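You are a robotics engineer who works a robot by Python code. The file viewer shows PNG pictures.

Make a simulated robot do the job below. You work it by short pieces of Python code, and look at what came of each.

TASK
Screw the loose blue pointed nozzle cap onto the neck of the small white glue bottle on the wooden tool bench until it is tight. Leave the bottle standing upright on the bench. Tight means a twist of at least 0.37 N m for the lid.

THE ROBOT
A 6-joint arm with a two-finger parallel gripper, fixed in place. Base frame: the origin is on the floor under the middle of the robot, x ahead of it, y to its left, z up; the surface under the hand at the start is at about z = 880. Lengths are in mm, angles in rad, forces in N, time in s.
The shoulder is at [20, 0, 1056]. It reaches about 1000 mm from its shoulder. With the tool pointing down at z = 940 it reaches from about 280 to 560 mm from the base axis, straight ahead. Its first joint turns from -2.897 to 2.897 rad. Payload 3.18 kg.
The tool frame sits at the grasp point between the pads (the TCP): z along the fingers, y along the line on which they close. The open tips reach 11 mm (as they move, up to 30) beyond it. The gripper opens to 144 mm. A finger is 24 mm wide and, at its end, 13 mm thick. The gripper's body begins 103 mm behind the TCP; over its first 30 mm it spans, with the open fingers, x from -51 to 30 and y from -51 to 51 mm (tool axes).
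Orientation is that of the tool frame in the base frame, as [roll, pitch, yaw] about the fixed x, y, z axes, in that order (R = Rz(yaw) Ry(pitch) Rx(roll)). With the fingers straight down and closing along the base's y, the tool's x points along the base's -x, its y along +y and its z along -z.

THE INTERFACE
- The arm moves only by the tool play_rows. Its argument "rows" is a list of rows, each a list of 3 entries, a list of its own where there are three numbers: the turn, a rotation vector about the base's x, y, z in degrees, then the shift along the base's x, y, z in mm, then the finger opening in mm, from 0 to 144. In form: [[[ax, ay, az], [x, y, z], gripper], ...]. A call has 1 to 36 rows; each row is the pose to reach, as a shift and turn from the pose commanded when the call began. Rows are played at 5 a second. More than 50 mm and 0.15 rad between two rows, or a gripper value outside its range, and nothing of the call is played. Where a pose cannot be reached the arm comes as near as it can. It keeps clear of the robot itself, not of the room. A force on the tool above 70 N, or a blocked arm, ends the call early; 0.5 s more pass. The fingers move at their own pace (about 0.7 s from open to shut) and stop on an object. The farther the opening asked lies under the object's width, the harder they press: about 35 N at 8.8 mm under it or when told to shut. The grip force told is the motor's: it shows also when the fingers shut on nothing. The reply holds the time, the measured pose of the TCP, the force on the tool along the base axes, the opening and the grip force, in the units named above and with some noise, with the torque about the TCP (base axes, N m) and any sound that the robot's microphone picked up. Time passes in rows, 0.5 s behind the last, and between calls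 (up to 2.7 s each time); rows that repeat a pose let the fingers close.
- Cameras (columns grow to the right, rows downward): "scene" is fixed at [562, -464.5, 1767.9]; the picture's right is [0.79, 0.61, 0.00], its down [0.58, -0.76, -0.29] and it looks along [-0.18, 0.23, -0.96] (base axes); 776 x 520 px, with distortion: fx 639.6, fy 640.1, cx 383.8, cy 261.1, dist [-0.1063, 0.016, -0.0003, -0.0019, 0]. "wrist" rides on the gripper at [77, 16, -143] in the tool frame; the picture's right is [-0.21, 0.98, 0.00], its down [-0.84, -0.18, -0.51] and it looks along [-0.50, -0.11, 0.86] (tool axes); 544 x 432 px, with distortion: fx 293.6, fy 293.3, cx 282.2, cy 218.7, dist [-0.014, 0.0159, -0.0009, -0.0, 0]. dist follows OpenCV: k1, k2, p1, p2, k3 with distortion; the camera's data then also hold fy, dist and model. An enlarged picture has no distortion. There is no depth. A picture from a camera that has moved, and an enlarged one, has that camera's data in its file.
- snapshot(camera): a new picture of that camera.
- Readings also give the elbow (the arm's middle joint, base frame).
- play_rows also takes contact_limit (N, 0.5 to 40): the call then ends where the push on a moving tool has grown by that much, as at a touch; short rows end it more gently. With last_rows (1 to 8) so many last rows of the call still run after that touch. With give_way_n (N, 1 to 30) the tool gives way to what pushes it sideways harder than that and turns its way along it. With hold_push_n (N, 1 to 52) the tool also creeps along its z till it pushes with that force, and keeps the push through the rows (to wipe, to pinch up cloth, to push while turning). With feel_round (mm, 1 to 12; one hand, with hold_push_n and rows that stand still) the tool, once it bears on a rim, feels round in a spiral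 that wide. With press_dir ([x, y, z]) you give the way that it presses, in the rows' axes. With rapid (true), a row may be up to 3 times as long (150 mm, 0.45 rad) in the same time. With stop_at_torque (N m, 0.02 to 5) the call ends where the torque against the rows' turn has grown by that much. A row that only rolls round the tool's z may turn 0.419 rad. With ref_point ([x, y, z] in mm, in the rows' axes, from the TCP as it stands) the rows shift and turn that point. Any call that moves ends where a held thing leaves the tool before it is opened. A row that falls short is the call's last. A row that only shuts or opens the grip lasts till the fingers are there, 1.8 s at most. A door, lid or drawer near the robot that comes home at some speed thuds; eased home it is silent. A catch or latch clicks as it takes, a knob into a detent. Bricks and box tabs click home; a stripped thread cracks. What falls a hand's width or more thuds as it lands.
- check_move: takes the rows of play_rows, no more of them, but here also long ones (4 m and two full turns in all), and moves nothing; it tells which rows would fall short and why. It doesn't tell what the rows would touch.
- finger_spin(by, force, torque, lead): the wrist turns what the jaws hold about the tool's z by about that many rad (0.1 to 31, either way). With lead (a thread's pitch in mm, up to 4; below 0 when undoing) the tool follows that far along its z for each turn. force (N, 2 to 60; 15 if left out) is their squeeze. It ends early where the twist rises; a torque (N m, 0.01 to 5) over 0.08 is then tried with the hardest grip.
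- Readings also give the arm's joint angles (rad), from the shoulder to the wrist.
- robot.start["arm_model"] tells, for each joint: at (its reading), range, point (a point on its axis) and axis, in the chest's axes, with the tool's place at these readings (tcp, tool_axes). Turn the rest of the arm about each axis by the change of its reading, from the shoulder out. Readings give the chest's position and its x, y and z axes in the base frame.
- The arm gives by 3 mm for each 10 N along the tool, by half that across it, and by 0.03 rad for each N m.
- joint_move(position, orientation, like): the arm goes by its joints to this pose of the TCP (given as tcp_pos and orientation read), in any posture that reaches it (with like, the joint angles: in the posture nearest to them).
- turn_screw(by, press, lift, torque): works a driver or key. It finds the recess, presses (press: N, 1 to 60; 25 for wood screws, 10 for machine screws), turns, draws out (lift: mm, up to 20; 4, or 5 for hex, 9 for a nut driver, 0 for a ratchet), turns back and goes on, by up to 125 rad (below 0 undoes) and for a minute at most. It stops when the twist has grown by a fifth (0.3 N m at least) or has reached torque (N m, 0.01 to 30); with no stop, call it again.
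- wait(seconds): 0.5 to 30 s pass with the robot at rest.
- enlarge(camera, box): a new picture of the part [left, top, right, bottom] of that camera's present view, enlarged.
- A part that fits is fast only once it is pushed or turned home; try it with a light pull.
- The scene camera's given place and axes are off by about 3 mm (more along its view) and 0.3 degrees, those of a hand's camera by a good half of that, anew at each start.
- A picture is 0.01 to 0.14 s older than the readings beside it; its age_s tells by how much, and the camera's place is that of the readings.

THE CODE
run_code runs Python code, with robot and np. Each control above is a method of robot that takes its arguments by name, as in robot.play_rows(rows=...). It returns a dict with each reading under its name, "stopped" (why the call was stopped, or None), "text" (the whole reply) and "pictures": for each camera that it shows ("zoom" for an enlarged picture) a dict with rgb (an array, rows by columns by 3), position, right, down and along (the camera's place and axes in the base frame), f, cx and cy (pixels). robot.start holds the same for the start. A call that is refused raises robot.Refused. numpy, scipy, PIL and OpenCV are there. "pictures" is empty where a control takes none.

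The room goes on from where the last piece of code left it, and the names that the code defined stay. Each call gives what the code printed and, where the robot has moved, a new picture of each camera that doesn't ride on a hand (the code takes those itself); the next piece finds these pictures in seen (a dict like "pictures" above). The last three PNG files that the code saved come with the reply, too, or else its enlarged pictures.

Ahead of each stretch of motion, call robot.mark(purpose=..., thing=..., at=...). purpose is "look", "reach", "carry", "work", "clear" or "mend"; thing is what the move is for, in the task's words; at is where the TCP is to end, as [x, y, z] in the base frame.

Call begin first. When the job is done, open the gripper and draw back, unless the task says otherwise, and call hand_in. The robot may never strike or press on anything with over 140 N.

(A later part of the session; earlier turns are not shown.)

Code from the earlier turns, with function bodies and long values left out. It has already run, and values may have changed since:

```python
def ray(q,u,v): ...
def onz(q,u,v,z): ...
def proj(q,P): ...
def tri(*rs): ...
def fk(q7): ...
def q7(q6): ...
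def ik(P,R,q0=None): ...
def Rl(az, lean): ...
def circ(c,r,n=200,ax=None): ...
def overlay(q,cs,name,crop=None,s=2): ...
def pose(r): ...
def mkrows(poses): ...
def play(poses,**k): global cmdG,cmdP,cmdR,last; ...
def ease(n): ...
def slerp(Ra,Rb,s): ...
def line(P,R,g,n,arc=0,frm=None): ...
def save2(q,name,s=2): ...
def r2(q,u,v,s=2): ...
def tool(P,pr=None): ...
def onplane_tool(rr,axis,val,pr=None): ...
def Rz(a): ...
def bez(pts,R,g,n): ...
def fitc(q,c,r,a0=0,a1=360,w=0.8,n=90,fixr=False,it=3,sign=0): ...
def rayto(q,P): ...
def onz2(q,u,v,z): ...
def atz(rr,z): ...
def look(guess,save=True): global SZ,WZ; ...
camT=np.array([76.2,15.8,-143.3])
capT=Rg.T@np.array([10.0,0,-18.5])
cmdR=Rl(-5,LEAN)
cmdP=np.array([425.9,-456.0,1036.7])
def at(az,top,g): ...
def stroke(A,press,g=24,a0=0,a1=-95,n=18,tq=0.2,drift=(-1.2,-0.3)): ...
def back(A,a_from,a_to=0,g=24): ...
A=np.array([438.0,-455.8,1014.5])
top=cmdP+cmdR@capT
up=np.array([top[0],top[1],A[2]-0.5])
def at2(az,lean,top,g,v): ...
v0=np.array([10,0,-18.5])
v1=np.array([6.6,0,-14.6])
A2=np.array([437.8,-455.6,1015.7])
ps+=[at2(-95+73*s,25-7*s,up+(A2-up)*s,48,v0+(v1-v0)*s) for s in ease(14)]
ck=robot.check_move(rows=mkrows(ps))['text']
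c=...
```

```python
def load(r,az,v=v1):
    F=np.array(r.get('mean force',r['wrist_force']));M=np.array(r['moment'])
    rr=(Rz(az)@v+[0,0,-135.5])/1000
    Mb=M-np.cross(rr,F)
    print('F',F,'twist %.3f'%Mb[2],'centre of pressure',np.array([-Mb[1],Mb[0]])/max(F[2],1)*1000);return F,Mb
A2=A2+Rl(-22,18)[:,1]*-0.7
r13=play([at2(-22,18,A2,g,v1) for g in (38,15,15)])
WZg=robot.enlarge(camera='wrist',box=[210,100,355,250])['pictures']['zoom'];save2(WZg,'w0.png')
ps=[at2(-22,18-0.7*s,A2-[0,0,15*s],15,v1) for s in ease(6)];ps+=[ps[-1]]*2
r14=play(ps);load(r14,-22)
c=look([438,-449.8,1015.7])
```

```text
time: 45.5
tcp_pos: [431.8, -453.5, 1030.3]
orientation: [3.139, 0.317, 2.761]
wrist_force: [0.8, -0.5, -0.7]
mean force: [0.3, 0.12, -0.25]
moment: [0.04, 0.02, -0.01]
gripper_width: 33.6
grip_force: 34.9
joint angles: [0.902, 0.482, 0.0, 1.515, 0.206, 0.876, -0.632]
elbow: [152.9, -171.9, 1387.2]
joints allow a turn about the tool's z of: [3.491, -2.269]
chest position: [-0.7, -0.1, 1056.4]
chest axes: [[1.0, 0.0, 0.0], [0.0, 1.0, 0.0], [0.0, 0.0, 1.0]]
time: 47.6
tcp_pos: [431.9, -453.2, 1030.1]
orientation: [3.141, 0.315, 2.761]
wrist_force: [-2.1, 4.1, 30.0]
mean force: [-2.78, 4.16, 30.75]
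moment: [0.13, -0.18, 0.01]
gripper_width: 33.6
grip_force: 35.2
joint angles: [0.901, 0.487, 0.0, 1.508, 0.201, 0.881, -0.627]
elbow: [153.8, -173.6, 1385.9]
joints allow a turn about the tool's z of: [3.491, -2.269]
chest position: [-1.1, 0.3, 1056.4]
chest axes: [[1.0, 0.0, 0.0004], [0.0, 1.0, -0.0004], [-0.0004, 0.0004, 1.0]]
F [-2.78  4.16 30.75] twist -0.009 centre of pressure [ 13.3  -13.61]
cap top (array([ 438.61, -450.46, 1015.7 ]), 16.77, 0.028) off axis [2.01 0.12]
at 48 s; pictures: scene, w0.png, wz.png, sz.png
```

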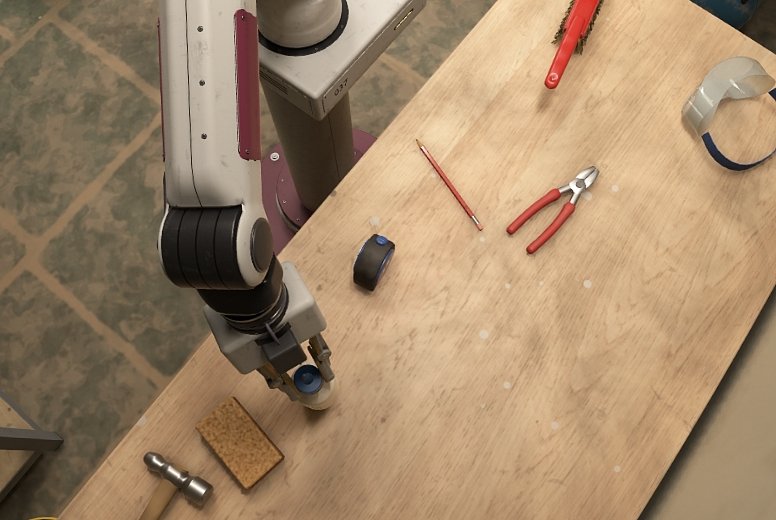

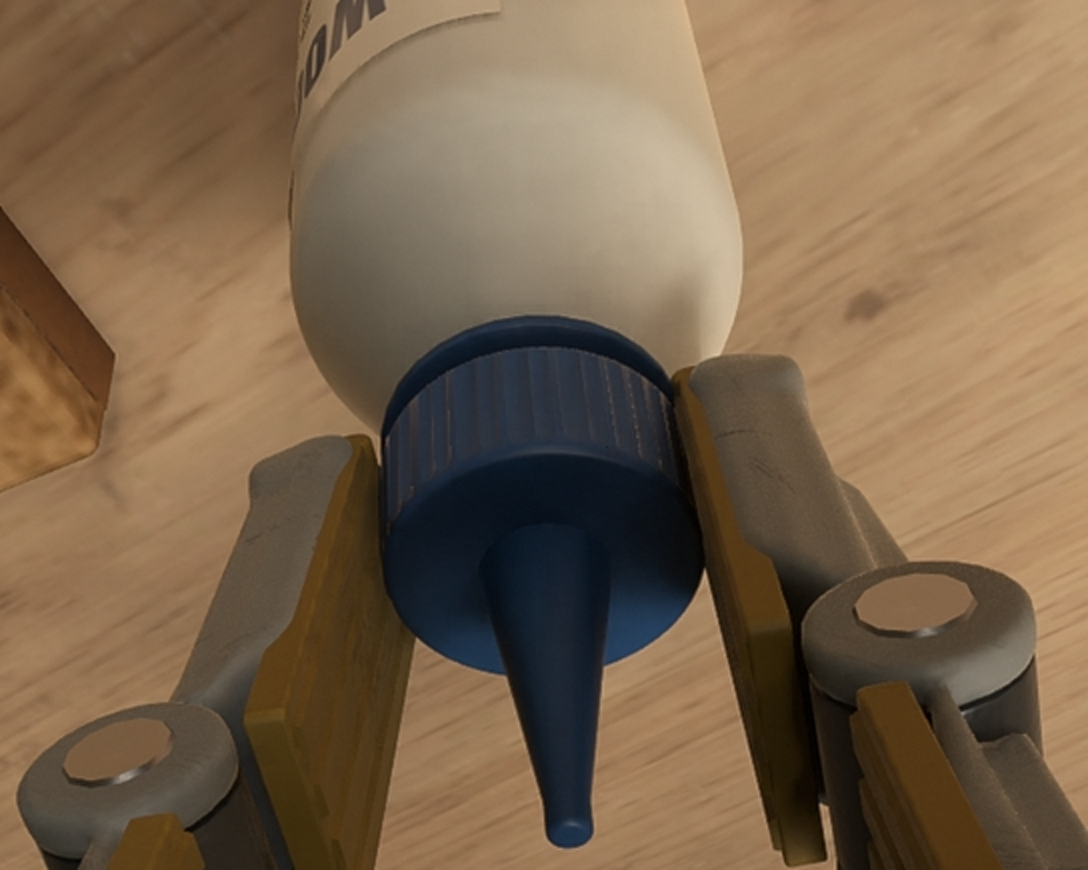

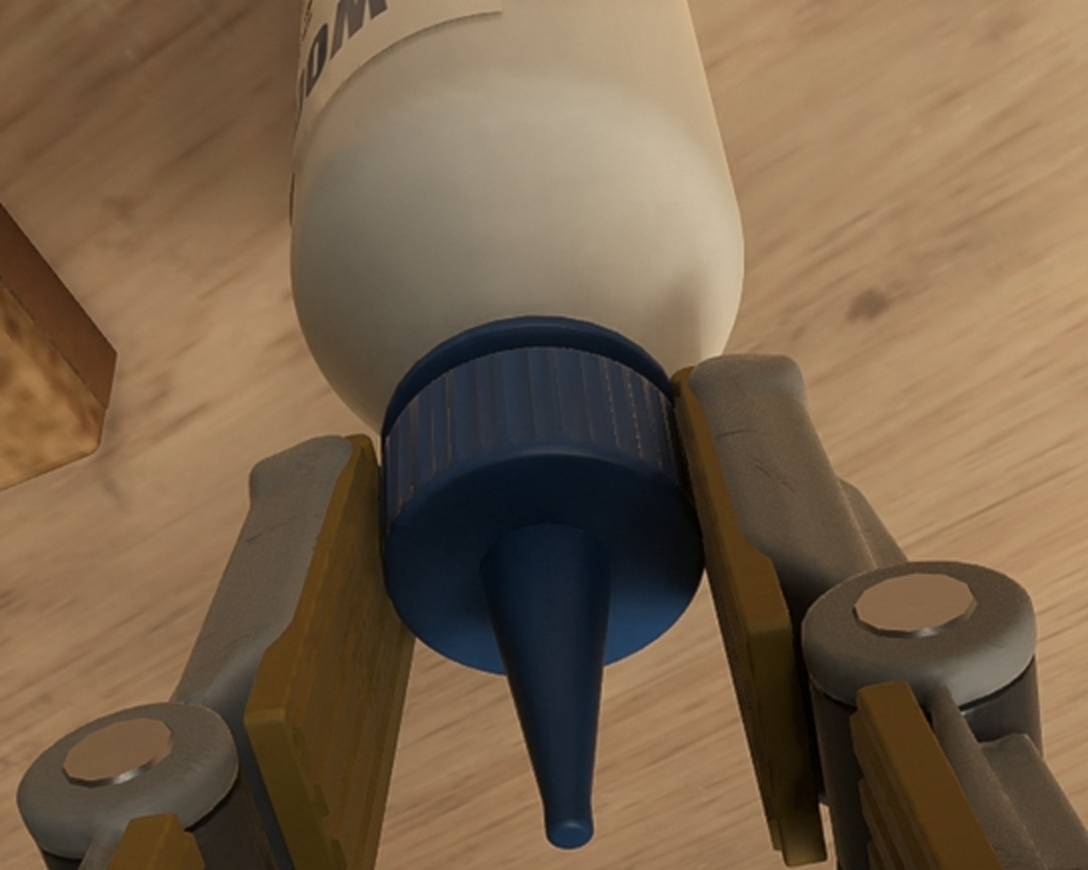

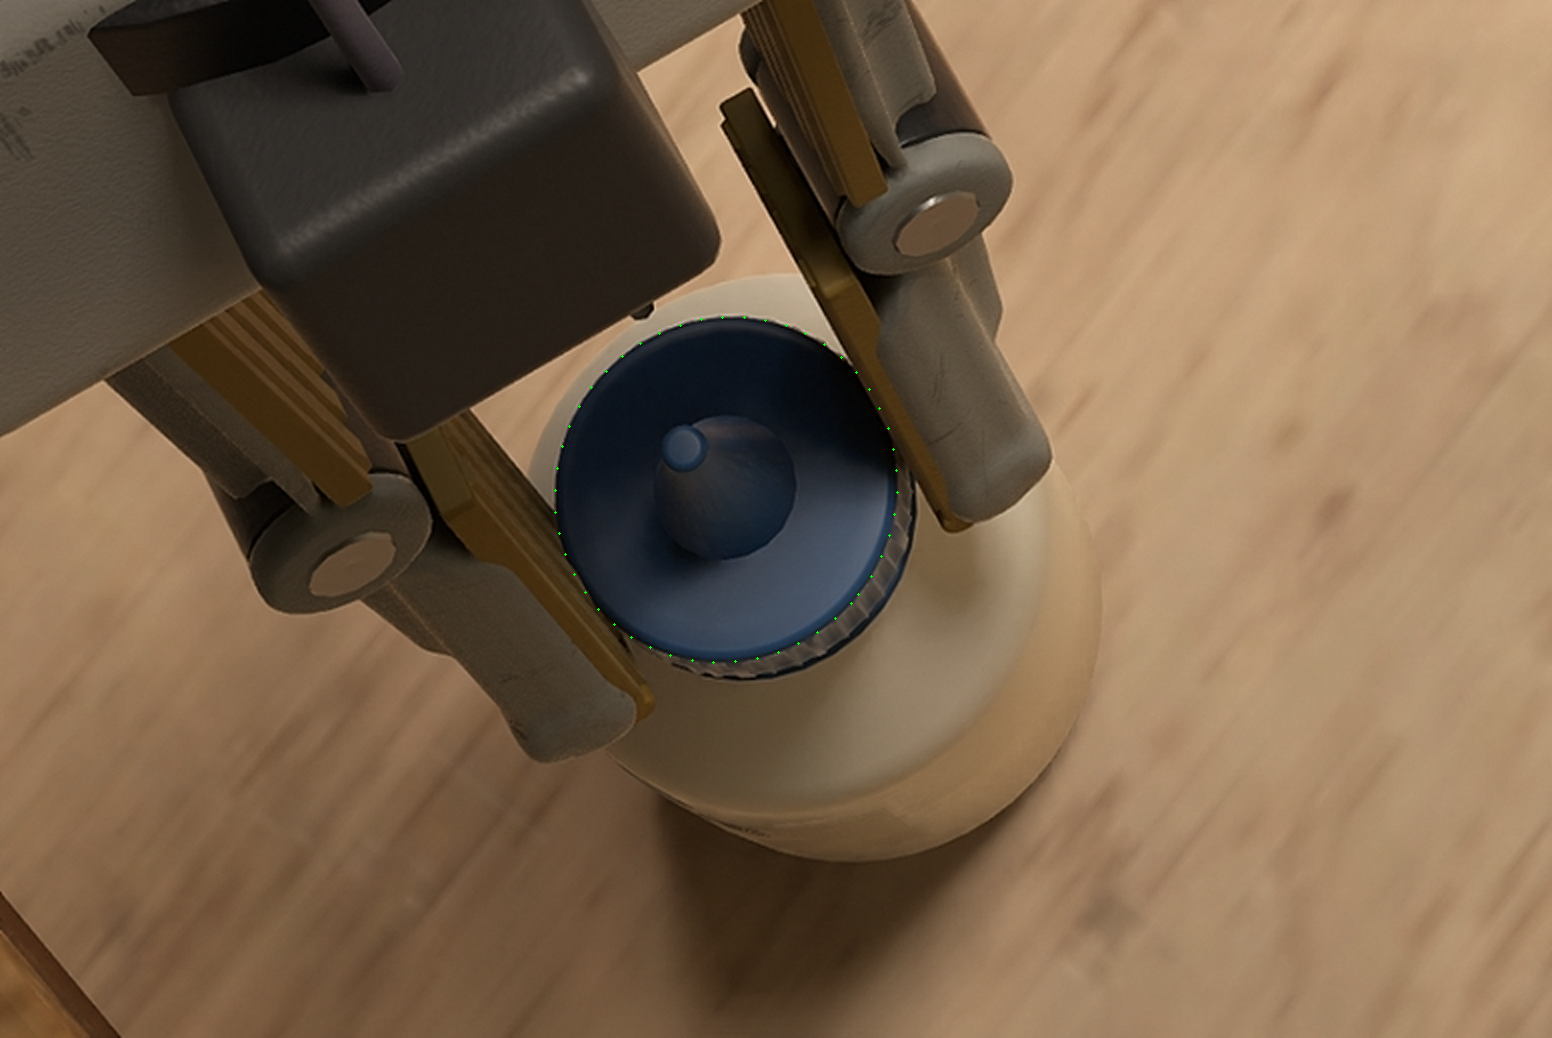

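```python
st=dict(az=-22.,lean=17.3,top=A2-[0,0,15])
def go(az=None,lean=None,d=(0,0,0),n=5,hold=2,g=15,**k):
    global st
    az=st['az'] if az is None else az;lean=st['lean'] if lean is None else lean;d=np.array(d,float)
    ps=[at2(st['az']+(az-st['az'])*s,st['lean']+(lean-st['lean'])*s,st['top']+d*s,g,v1) for s in ease(n)]
    ps+=[ps[-1]]*hold
    r=play(ps,**k);st=dict(az=az,lean=lean,top=st['top']+d);load(r,az);return r
r15=go(lean=17.0,d=(-1.7,2.5,-10.5))
c=look([438,-449.8,1015.7])
```

```text
time: 49.1
tcp_pos: [432.1, -453.0, 1027.9]
orientation: [-3.133, 0.327, 2.763]
wrist_force: [0.5, 0.5, 42.6]
mean force: [-0.33, 0.97, 42.76]
moment: [-0.01, -0.27, 0.04]
gripper_width: 33.6
grip_force: 34.6
joint angles: [0.901, 0.478, 0.0, 1.534, 0.206, 0.85, -0.635]
elbow: [152.7, -166.9, 1388.0]
joints allow a turn about the tool's z of: [3.491, -2.269]
chest position: [-1.2, 0.4, 1056.4]
chest axes: [[1.0, 0.0, 0.0005], [0.0, 1.0, -0.0005], [-0.0005, 0.0005, 1.0]]
F [-0.33  0.97 42.76] twist 0.035 centre of pressure [ 1.35 -1.17]
cap top (array([ 437.87, -449.95, 1015.7 ]), 16.77, 0.026) off axis [1.27 0.63]
at 49 s; pictures: scene, wz.png, sz.png
```

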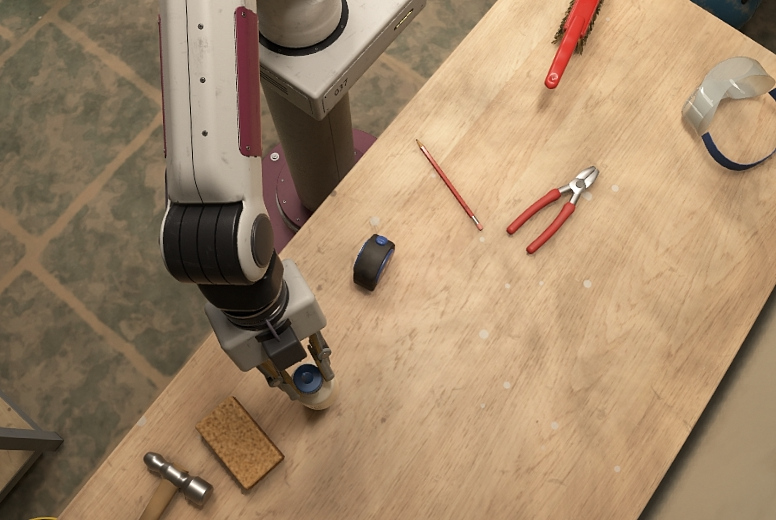

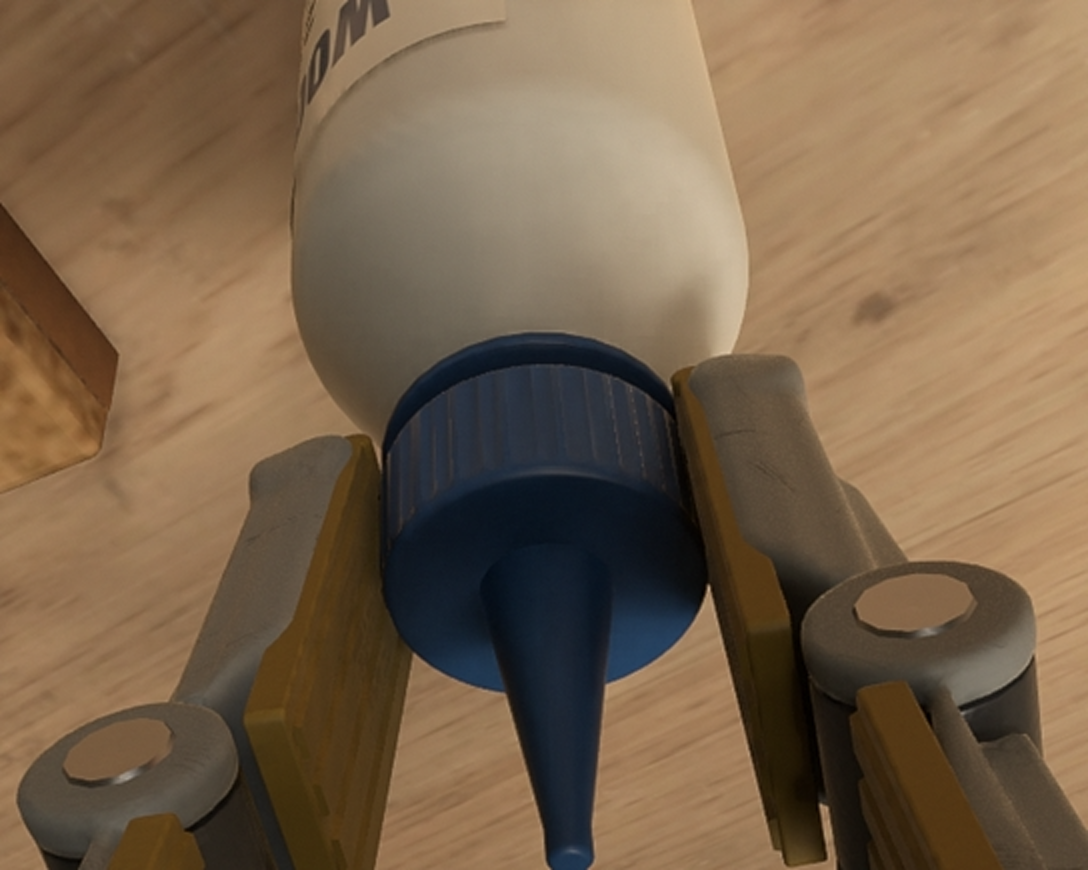

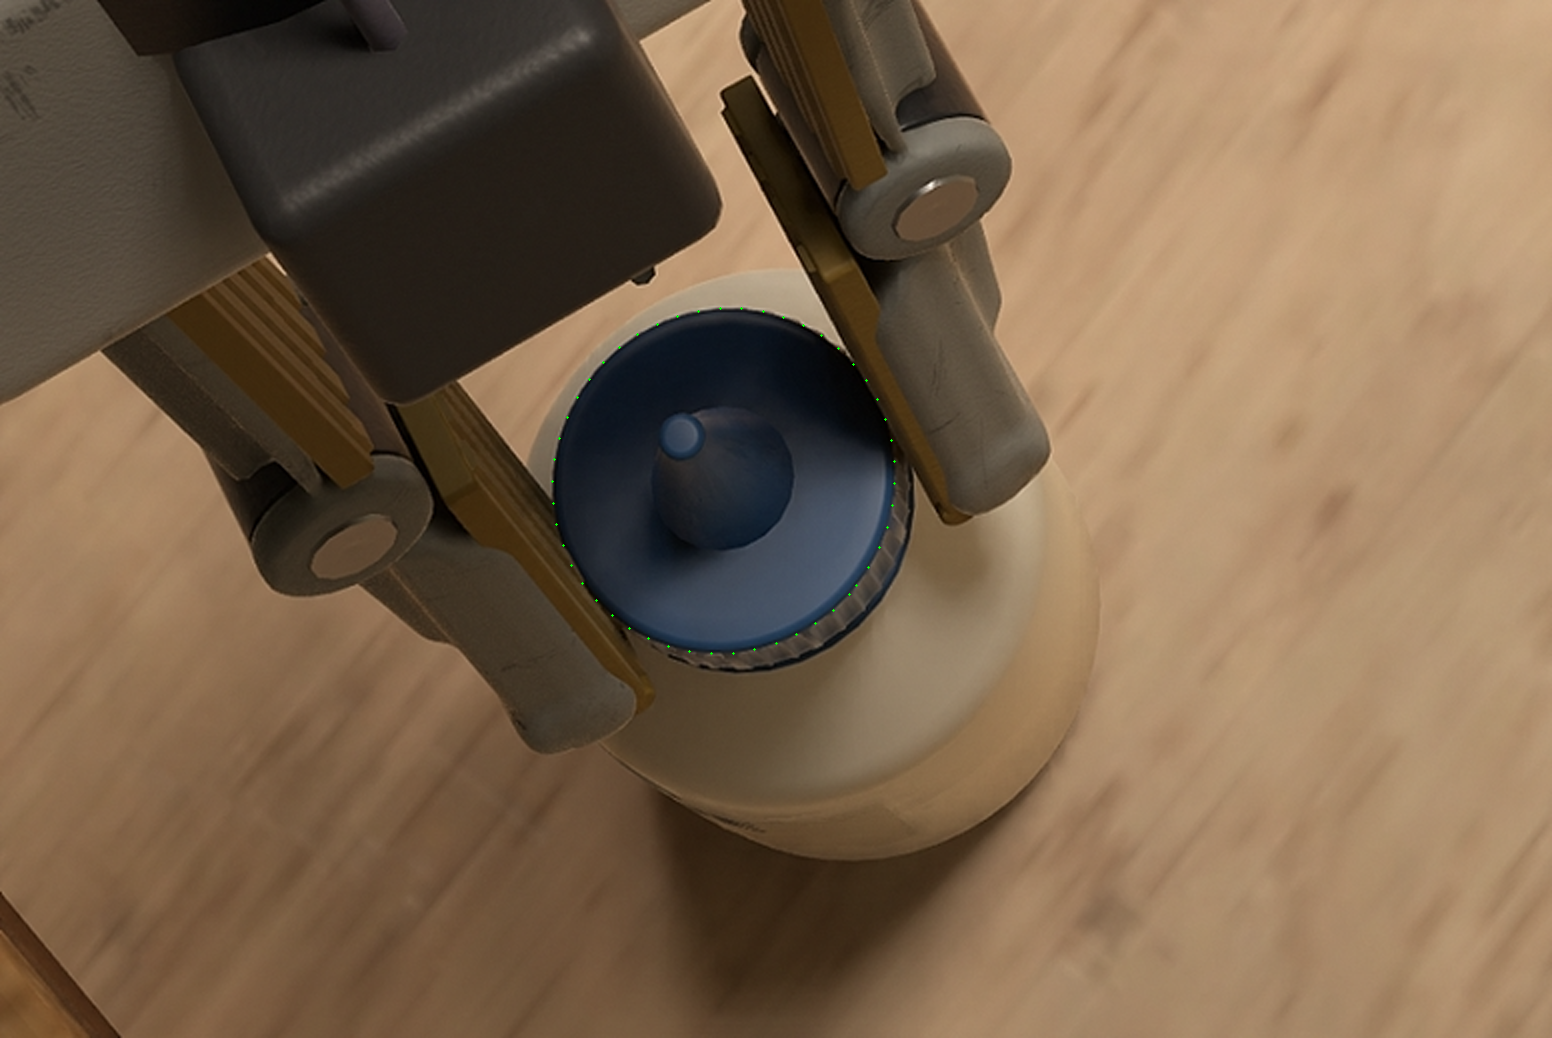

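```python
WZa,SZa=WZ,SZ
r16=go(az=-34,d=(-0.6,-0.4,1.5),n=6,hold=2)
c=look([438,-449.8,1015.7])
```

```text
time: 50.8
tcp_pos: [431.1, -452.5, 1027.1]
orientation: [-3.137, 0.329, 2.562]
wrist_force: [0.6, 1.1, 41.9]
mean force: [0.74, 0.96, 40.98]
moment: [0.01, -0.24, 0.26]
gripper_width: 33.6
grip_force: 34.8
joint angles: [0.871, 0.463, 0.0, 1.56, 0.122, 0.805, -0.36]
elbow: [155.4, -160.8, 1392.2]
joints allow a turn about the tool's z of: [3.316, -2.618]
chest position: [-1.1, 0.4, 1056.4]
chest axes: [[1.0, 0.0, 0.0004], [0.0, 1.0, -0.0005], [-0.0004, 0.0005, 1.0]]
F [ 0.74  0.96 40.98] twist 0.252 centre of pressure [-2.33  0.42]
cap top (array([ 438.22, -450.69, 1015.7 ]), 16.76, 0.048) off axis [ 1.62 -0.11]
at 51 s; pictures: scene, wz.png, sz.png
```

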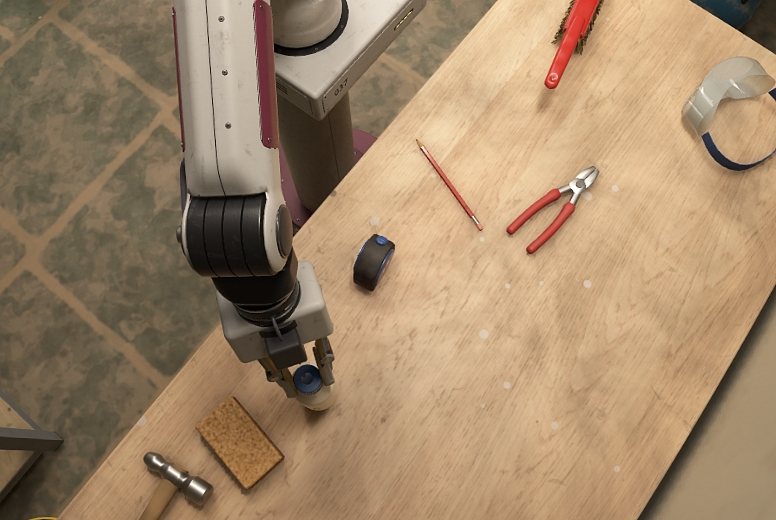

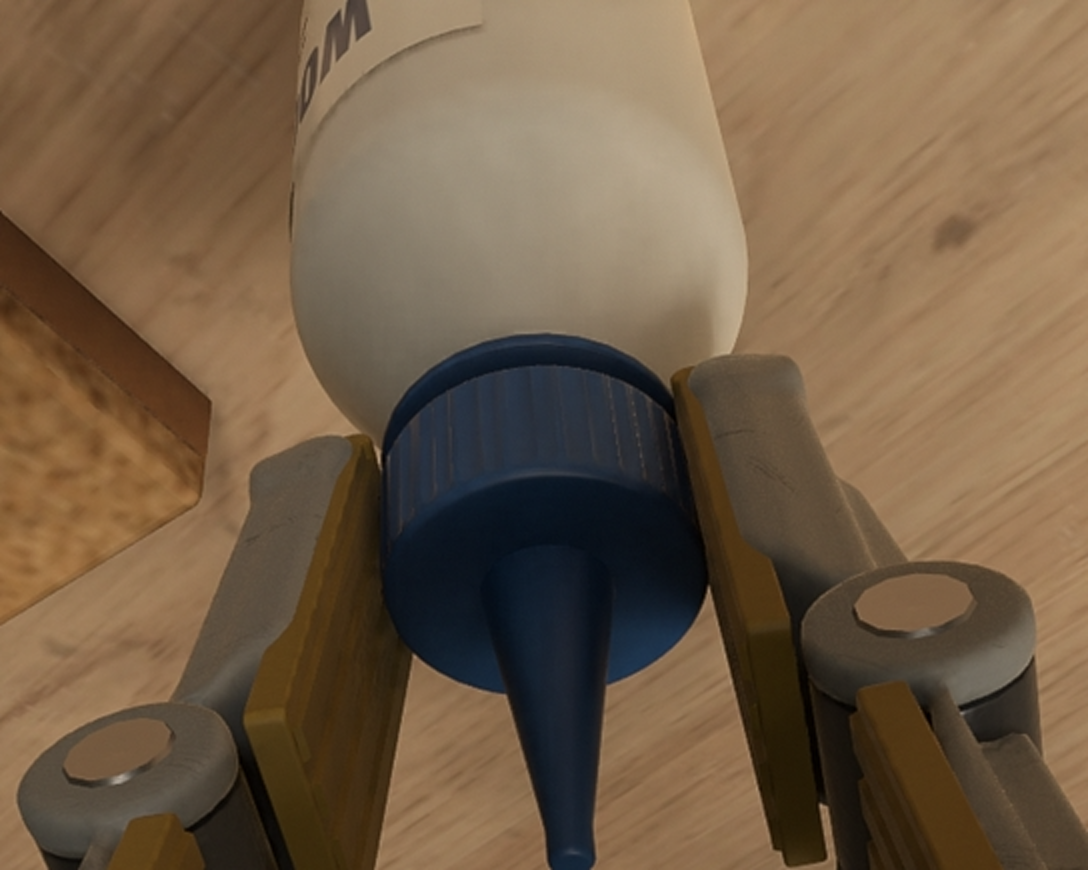

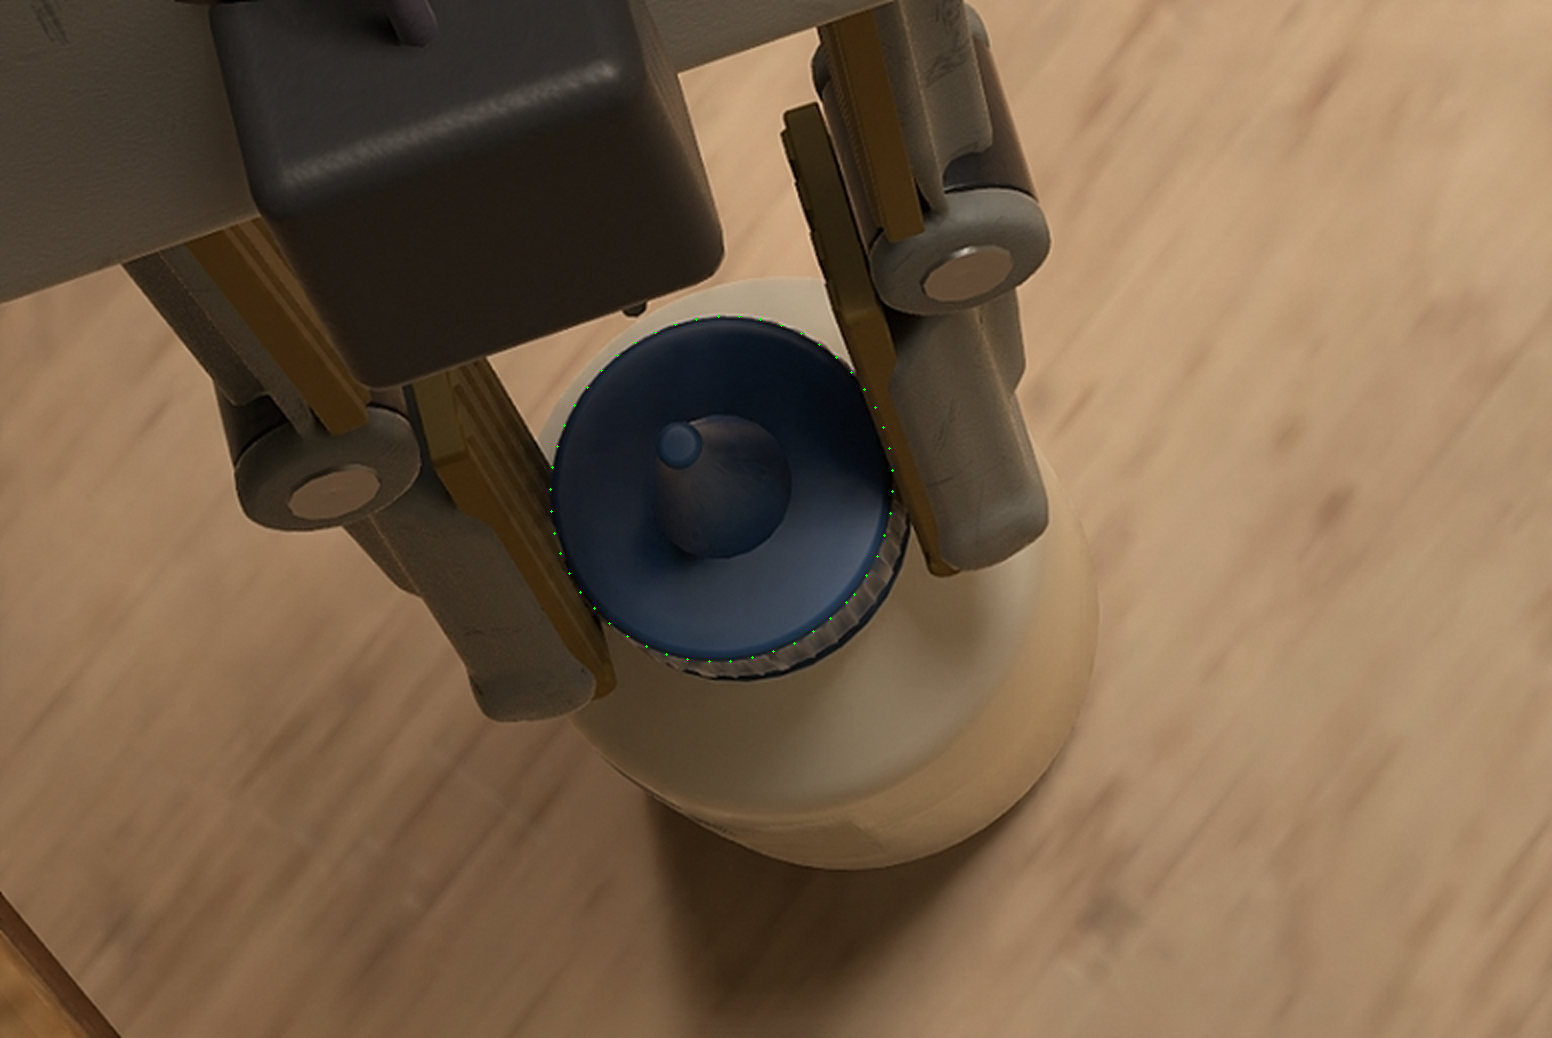

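```python
s=robot.snapshot(camera='scene');print(s.keys(),s['text'])
for i in range(3):
    r=robot.wait(seconds=0.5)
    if i==0: print(r['text'])
    print(r['moment'],r['orientation']);load(r,-34)
```

```text
dict_keys(['stopped', 'text', 'taken', 'pictures']) taken
time: 51.3
tcp_pos: [431.1, -452.5, 1027.1]
orientation: [-3.137, 0.329, 2.561]
wrist_force: [1.4, 0.1, 41.8]
mean force: [0.93, 0.41, 41.4]
moment: [-0.03, -0.3, 0.17]
gripper_width: 33.6
grip_force: 34.9
joint angles: [0.869, 0.463, 0.0, 1.56, 0.12, 0.805, -0.358]
elbow: [155.4, -160.8, 1392.2]
chest position: [-1.1, 0.4, 1056.4]
chest axes: [[1.0, 0.0, 0.0004], [0.0, 1.0, -0.0005], [-0.0004, 0.0005, 1.0]]
[-0.03, -0.3, 0.17] [-3.137, 0.329, 2.561]
F [ 0.93  0.41 41.4 ] twist 0.164 centre of pressure [-1.6   1.48]
[-0.04, -0.24, 0.14] [-3.137, 0.33, 2.558]
F [ 0.36  0.54 41.24] twist 0.136 centre of pressure [-0.96  0.76]
[-0.03, -0.25, 0.08] [-3.137, 0.33, 2.557]
F [ 0.92  0.85 41.5 ] twist 0.072 centre of pressure [-2.78 -0.11]
at 52 s; pictures: scene
```

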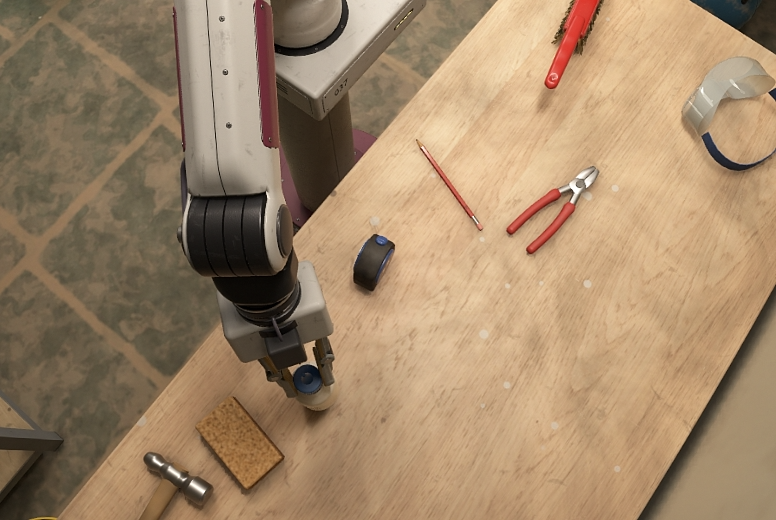

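```python
A3=A2+[0.1,-1.1,0];v2=np.array([0.8,0,-32.1])
U=A3-[0,0,3.0]
ps=[at2(-34,17+s,st['top']+(U-st['top'])*s,15,v1) for s in ease(5)]
ps+=[at2(-34,18,U,42,v1)]
p0=ps[-1];p1=at2(-30,18,A3+[0,0,4],42,v2)
ps+=line(*p1,5,frm=p0)
ps+=[at2(-30,18,A3+[0,0,4],20,v2)]
ck=robot.check_move(rows=mkrows(ps))['text'];print(ck,[round(ik(*at2(a,18,A3,0,v2)[:2])[2],3) for a in (-30,-47,-60,-70,-75)])
if 'every row' in ck:
    robot.mark(purpose='work',thing='blue pointed nozzle cap',at=[float(x) for x in at2(-30,18,A3,0,v2)[0]])
    r17=play(ps[:-1]);r17=play(ps[-1:])
    c=look([438.2,-450.7,1015.7])
```

```text
every row is in reach [np.float64(0.057), np.float64(0.087), np.float64(0.071), np.float64(0.038), np.float64(0.015)]
time: 55.3
tcp_pos: [438.4, -456.9, 1050.6]
orientation: [-3.141, 0.315, 2.616]
wrist_force: [0.5, -0.4, -0.1]
moment: [0.02, 0.0, 0.03]
gripper_width: 42.4
grip_force: 0.0
joint angles: [0.874, 0.473, 0.0, 1.468, 0.133, 0.908, -0.414]
elbow: [159.0, -163.5, 1387.8]
joints allow a turn about the tool's z of: [3.316, -2.443]
chest position: [-0.7, -0.1, 1056.4]
chest axes: [[1.0, 0.0, 0.0], [0.0, 1.0, 0.0], [0.0, 0.0, 1.0]]
time: 56.0
tcp_pos: [438.4, -456.9, 1050.6]
orientation: [-3.141, 0.315, 2.616]
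wrist_force: [0.5, 0.0, -0.4]
mean force: [-0.08, 0.08, 0.11]
moment: [0.0, 0.01, 0.01]
gripper_width: 20.2
grip_force: 0.1
joint angles: [0.874, 0.473, 0.0, 1.468, 0.133, 0.908, -0.414]
elbow: [159.0, -163.5, 1387.8]
joints allow a turn about the tool's z of: [3.316, -2.443]
chest position: [-0.7, -0.1, 1056.4]
chest axes: [[1.0, 0.0, 0.0], [0.0, 1.0, 0.0], [0.0, 0.0, 1.0]]
cap top (array([ 438.34, -452.71, 1015.7 ]), 16.51, 0.32) off axis [ 1.74 -2.13]
at 56 s; pictures: scene, wz.png, sz.png
```

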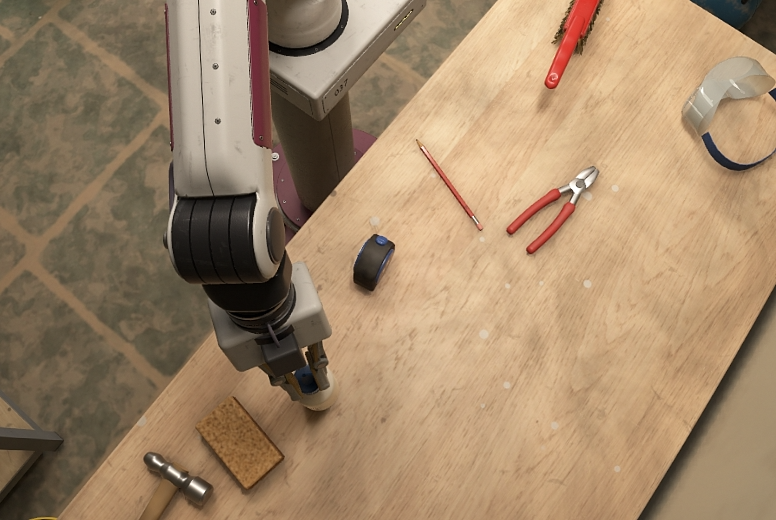

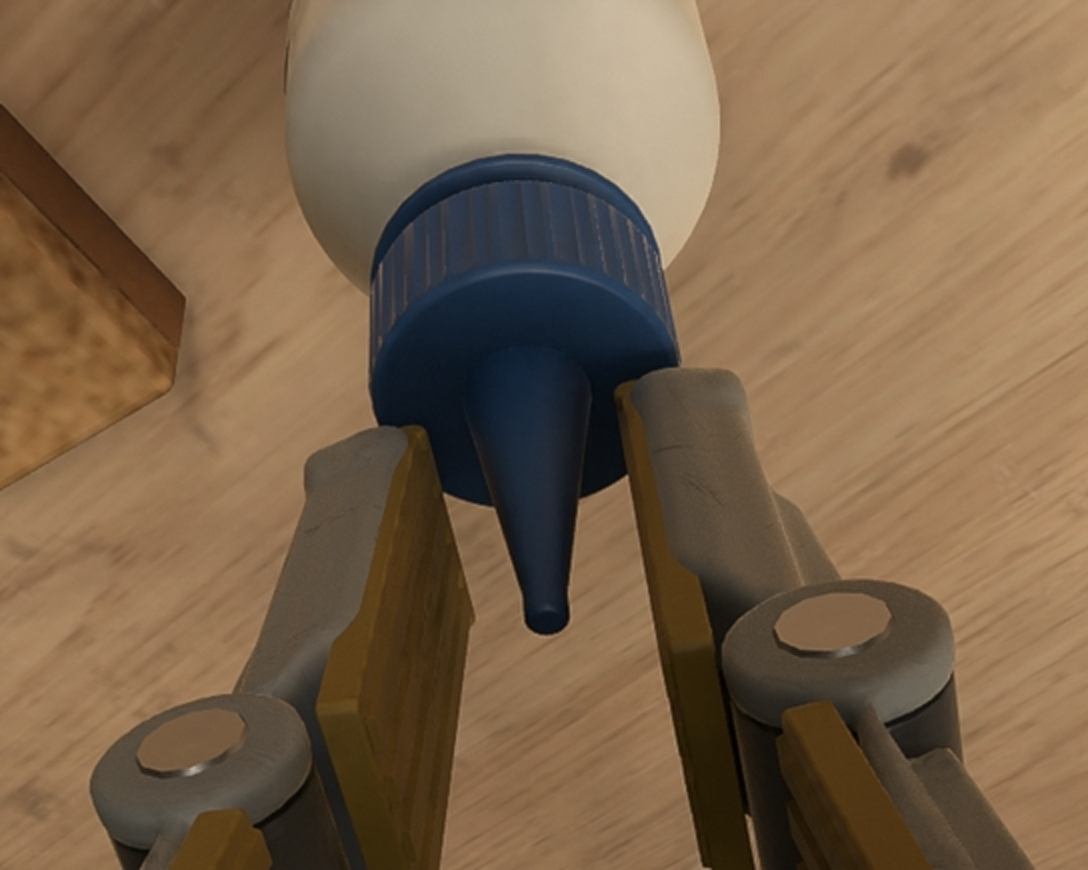

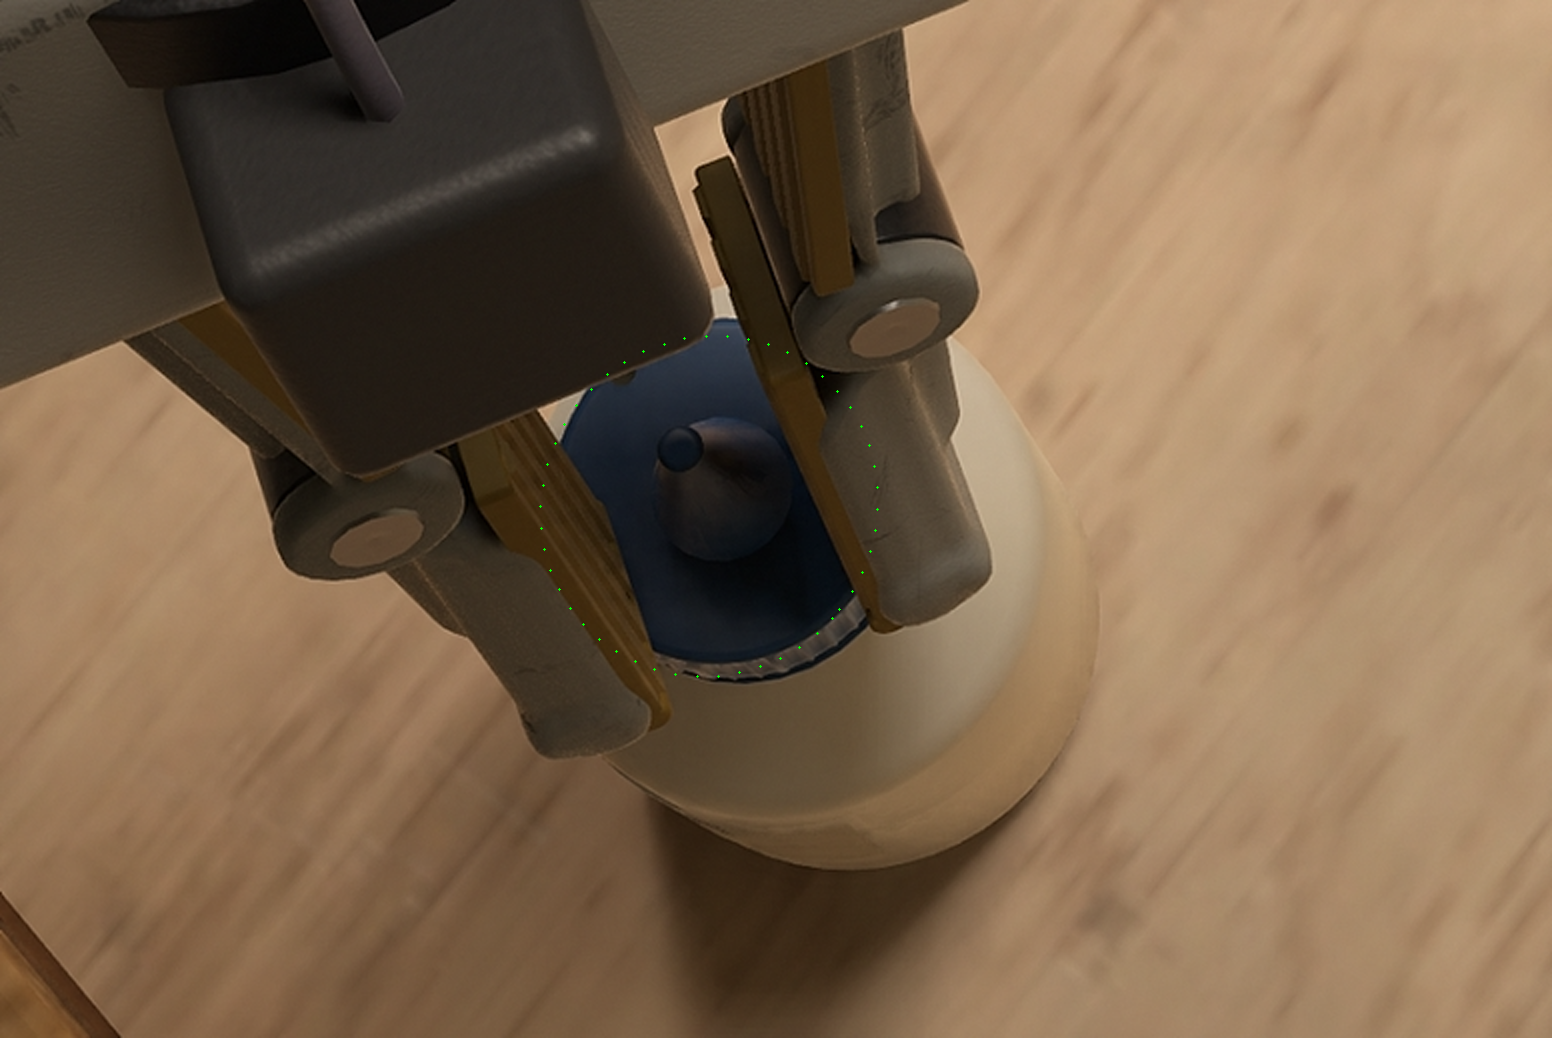

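```python
capc=tri(r2(WZ,525,384),r2(SZ,722,490))[0];tip=tri(r2(WZ,546,620),r2(SZ,680,449))[0]
print(capc,tip)
Ra=Rz(-30)
for a,b in (((426,428),(606,507)),((473,620),(670,724))):
    P,e=tri(r2(WZ,*a),r2(SZ,*b));print('corner rel. cap (out, side, up)',(P-capc)@Ra,e)
pr=(WZ['position']-pose(r17)[1]@camT,pose(r17)[1])
cw_=atz(r2(WZ,525,384),capc[2])
for a in ((426,428),(613,388)):
    P=pr[0]+pr[1]@onplane_tool(r2(WZ,*a),2,30.5,pr);print((P-cw_)@Ra)
```

```text
[ 437.66 -452.57 1017.47] [ 437.86 -452.71 1052.68]
corner rel. cap (out, side, up) [ -1.91 -10.56   6.47] [2.0291851410524058, 2.0291851410524626]
corner rel. cap (out, side, up) [ 20.69 -11.27  13.21] [1.899112296286795, 1.8991122962867593]
[  2.01 -11.56   1.46]
[1.84 9.22 1.37]
at 56 s; pictures: none, as the robot has not moved
```

```python
A4=A3+Ra@np.array([-2.3,0.9,0])
ps=[at2(-30,18,A4+[0,0,z],20,v2) for z in (3,2,1,0,-1,-2,-3,-4,-5)]
r18=play(ps,contact_limit=3)
WZ=robot.enlarge(camera='wrist',box=[205,70,360,230])['pictures']['zoom'];save2(WZ,'wz.png')
SZ=robot.enlarge(camera='scene',box=[272,338,352,424])['pictures']['zoom'];save2(SZ,'sz.png')
```

```text
time: 57.8
tcp_pos: [435.6, -453.6, 1046.1]
orientation: [-3.141, 0.315, 2.616]
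wrist_force: [0.7, -0.8, 0.1]
moment: [-0.02, 0.02, -0.01]
gripper_width: 20.2
grip_force: 0.0
joint angles: [0.874, 0.466, 0.0, 1.487, 0.134, 0.895, -0.415]
elbow: [154.9, -162.4, 1393.1]
joints allow a turn about the tool's z of: [3.316, -2.443]
chest position: [-0.7, -0.1, 1056.4]
chest axes: [[1.0, 0.0, 0.0], [0.0, 1.0, 0.0], [0.0, 0.0, 1.0]]
stopped in row 6: the force on the tool changed by as much as was asked; the commanded pose now lies on the row's line, as far along as the tool got
at 58 s; pictures: scene, wz.png, sz.png
```

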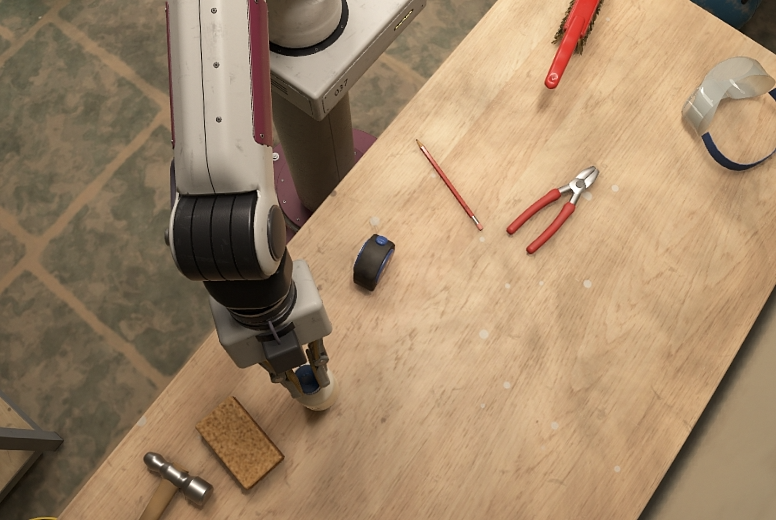

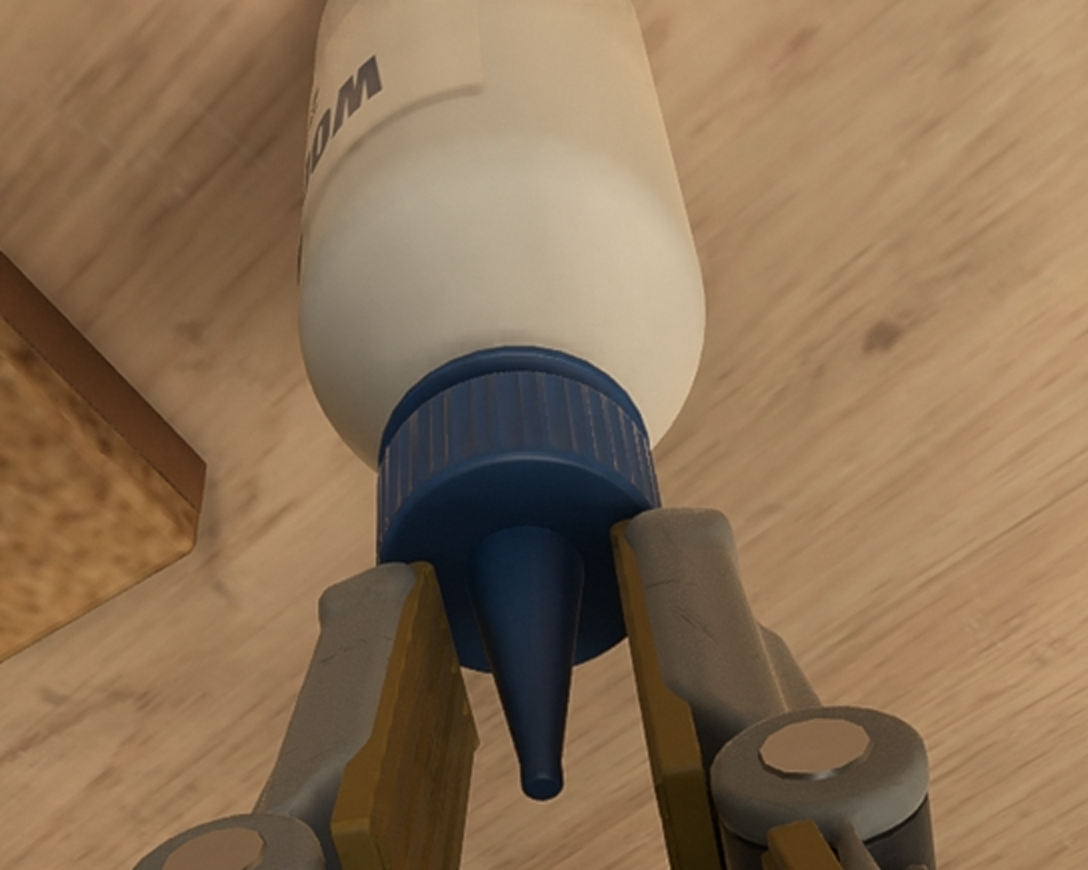

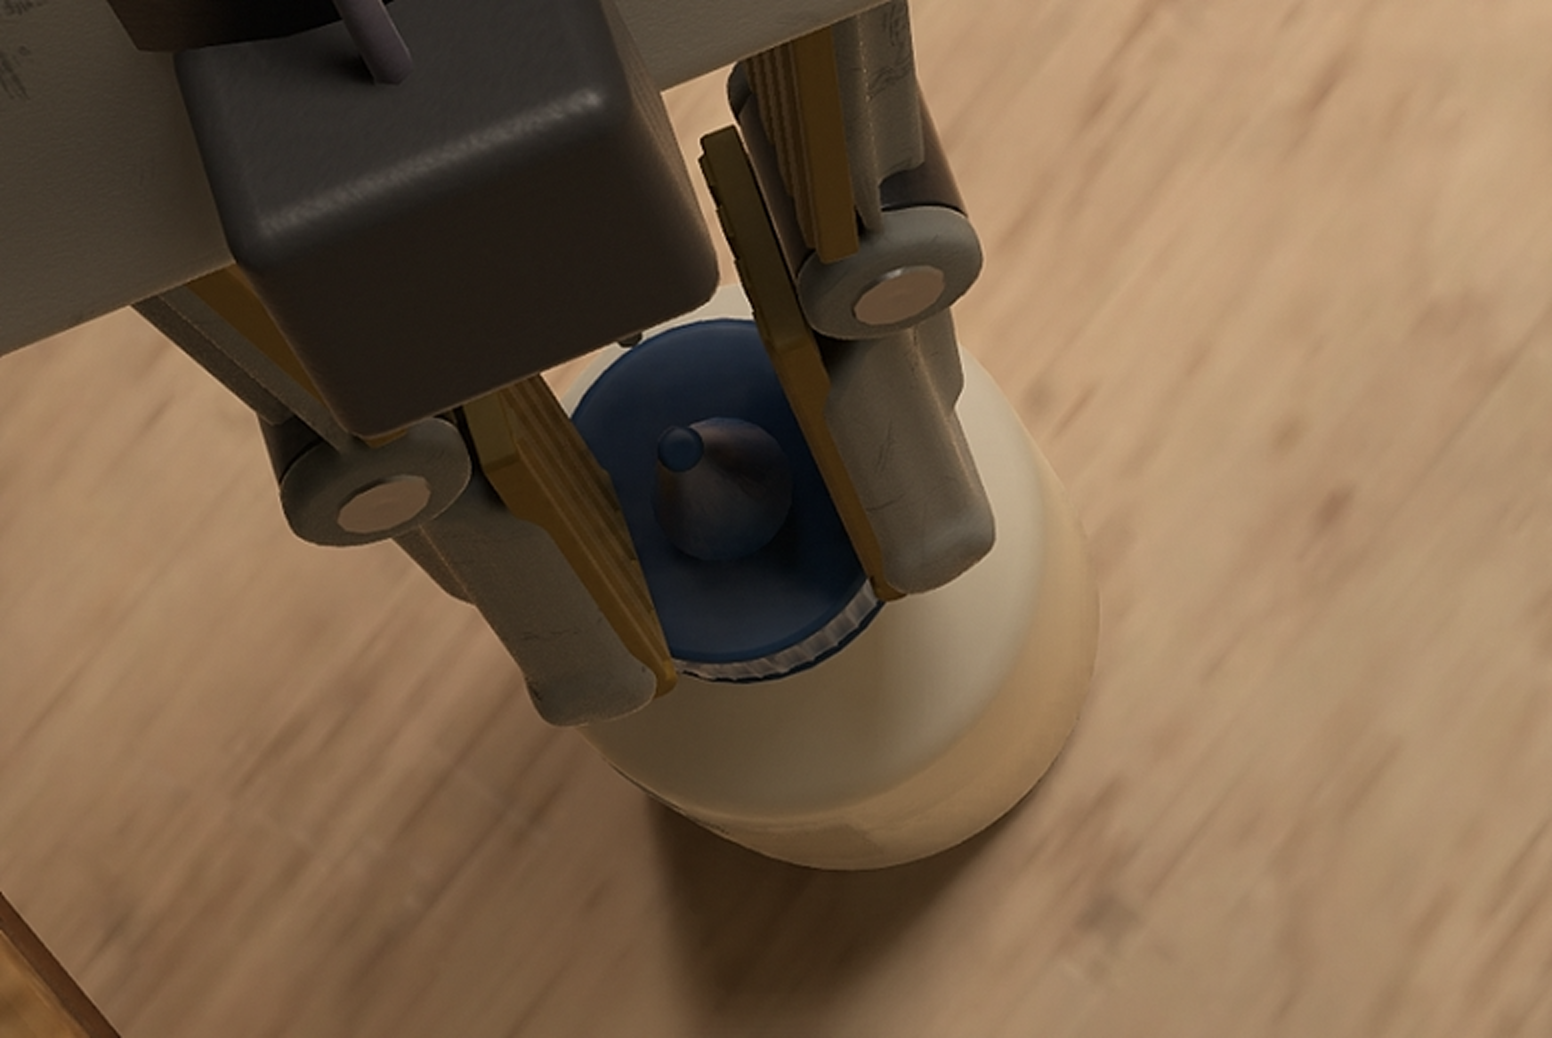

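```python
v3=np.array([1.4,0,-32.1])
cmdR=Rl(-30,18);cmdP=at2(-30,18,A4+[0,0,-0.3],20,v2)[0]
T0=cmdP+Rz(-30)@v3
st=dict(az=-30.,lean=18.,top=T0-[0,0,1])
def go(az=None,lean=None,d=(0,0,0),n=5,hold=2,g=3,**k):
    global st
    az=st['az'] if az is None else az;lean=st['lean'] if lean is None else lean;d=np.array(d,float)
    ps=[at2(st['az']+(az-st['az'])*s,st['lean']+(lean-st['lean'])*s,st['top']+d*s,g,v3) for s in ease(n)]
    ps+=[ps[-1]]*hold
    r=play(ps,**k);st=dict(az=az,lean=lean,top=st['top']+d);load(r,az,v3);return r
r19=play([at2(-30,18,st['top'],g,v3) for g in (16,3,3)])
r20=go(lean=16.4,d=(-1.8,2.5,-23),n=8)
def pics():
    global WZ,SZ
    WZ=robot.enlarge(camera='wrist',box=[205,70,360,230])['pictures']['zoom'];save2(WZ,'wz.png')
    SZ=robot.enlarge(camera='scene',box=[272,338,352,424])['pictures']['zoom'];save2(SZ,'sz.png')
pics()
```

```text
time: 59.1
tcp_pos: [435.6, -456.3, 1046.9]
orientation: [3.141, 0.315, 2.616]
wrist_force: [-0.6, 0.7, 1.6]
mean force: [-0.18, -0.16, 1.93]
moment: [0.02, 0.02, 0.02]
gripper_width: 12.9
grip_force: 23.9
joint angles: [0.878, 0.469, 0.0, 1.484, 0.138, 0.897, -0.421]
elbow: [153.3, -163.0, 1392.7]
joints allow a turn about the tool's z of: [3.316, -2.443]
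chest position: [-0.7, -0.1, 1056.4]
chest axes: [[1.0, 0.0, 0.0], [0.0, 1.0, 0.0], [0.0, 0.0, 1.0]]
time: 61.2
tcp_pos: [434.9, -454.6, 1047.8]
orientation: [-3.125, 0.314, 2.617]
wrist_force: [-0.1, -5.5, 43.1]
mean force: [0.02, -5.01, 42.52]
moment: [-0.16, -0.1, -0.01]
gripper_width: 12.9
grip_force: 23.0
joint angles: [0.869, 0.466, 0.0, 1.491, 0.117, 0.888, -0.405]
elbow: [155.0, -160.5, 1388.9]
joints allow a turn about the tool's z of: [3.316, -2.618]
chest position: [-1.2, 0.3, 1056.4]
chest axes: [[1.0, 0.0, 0.0005], [0.0, 1.0, -0.0004], [-0.0005, 0.0004, 1.0]]
F [ 0.02 -5.01 42.52] twist -0.004 centre of pressure [ 1.06 16.68]
at 61 s; pictures: scene, wz.png, sz.png
```

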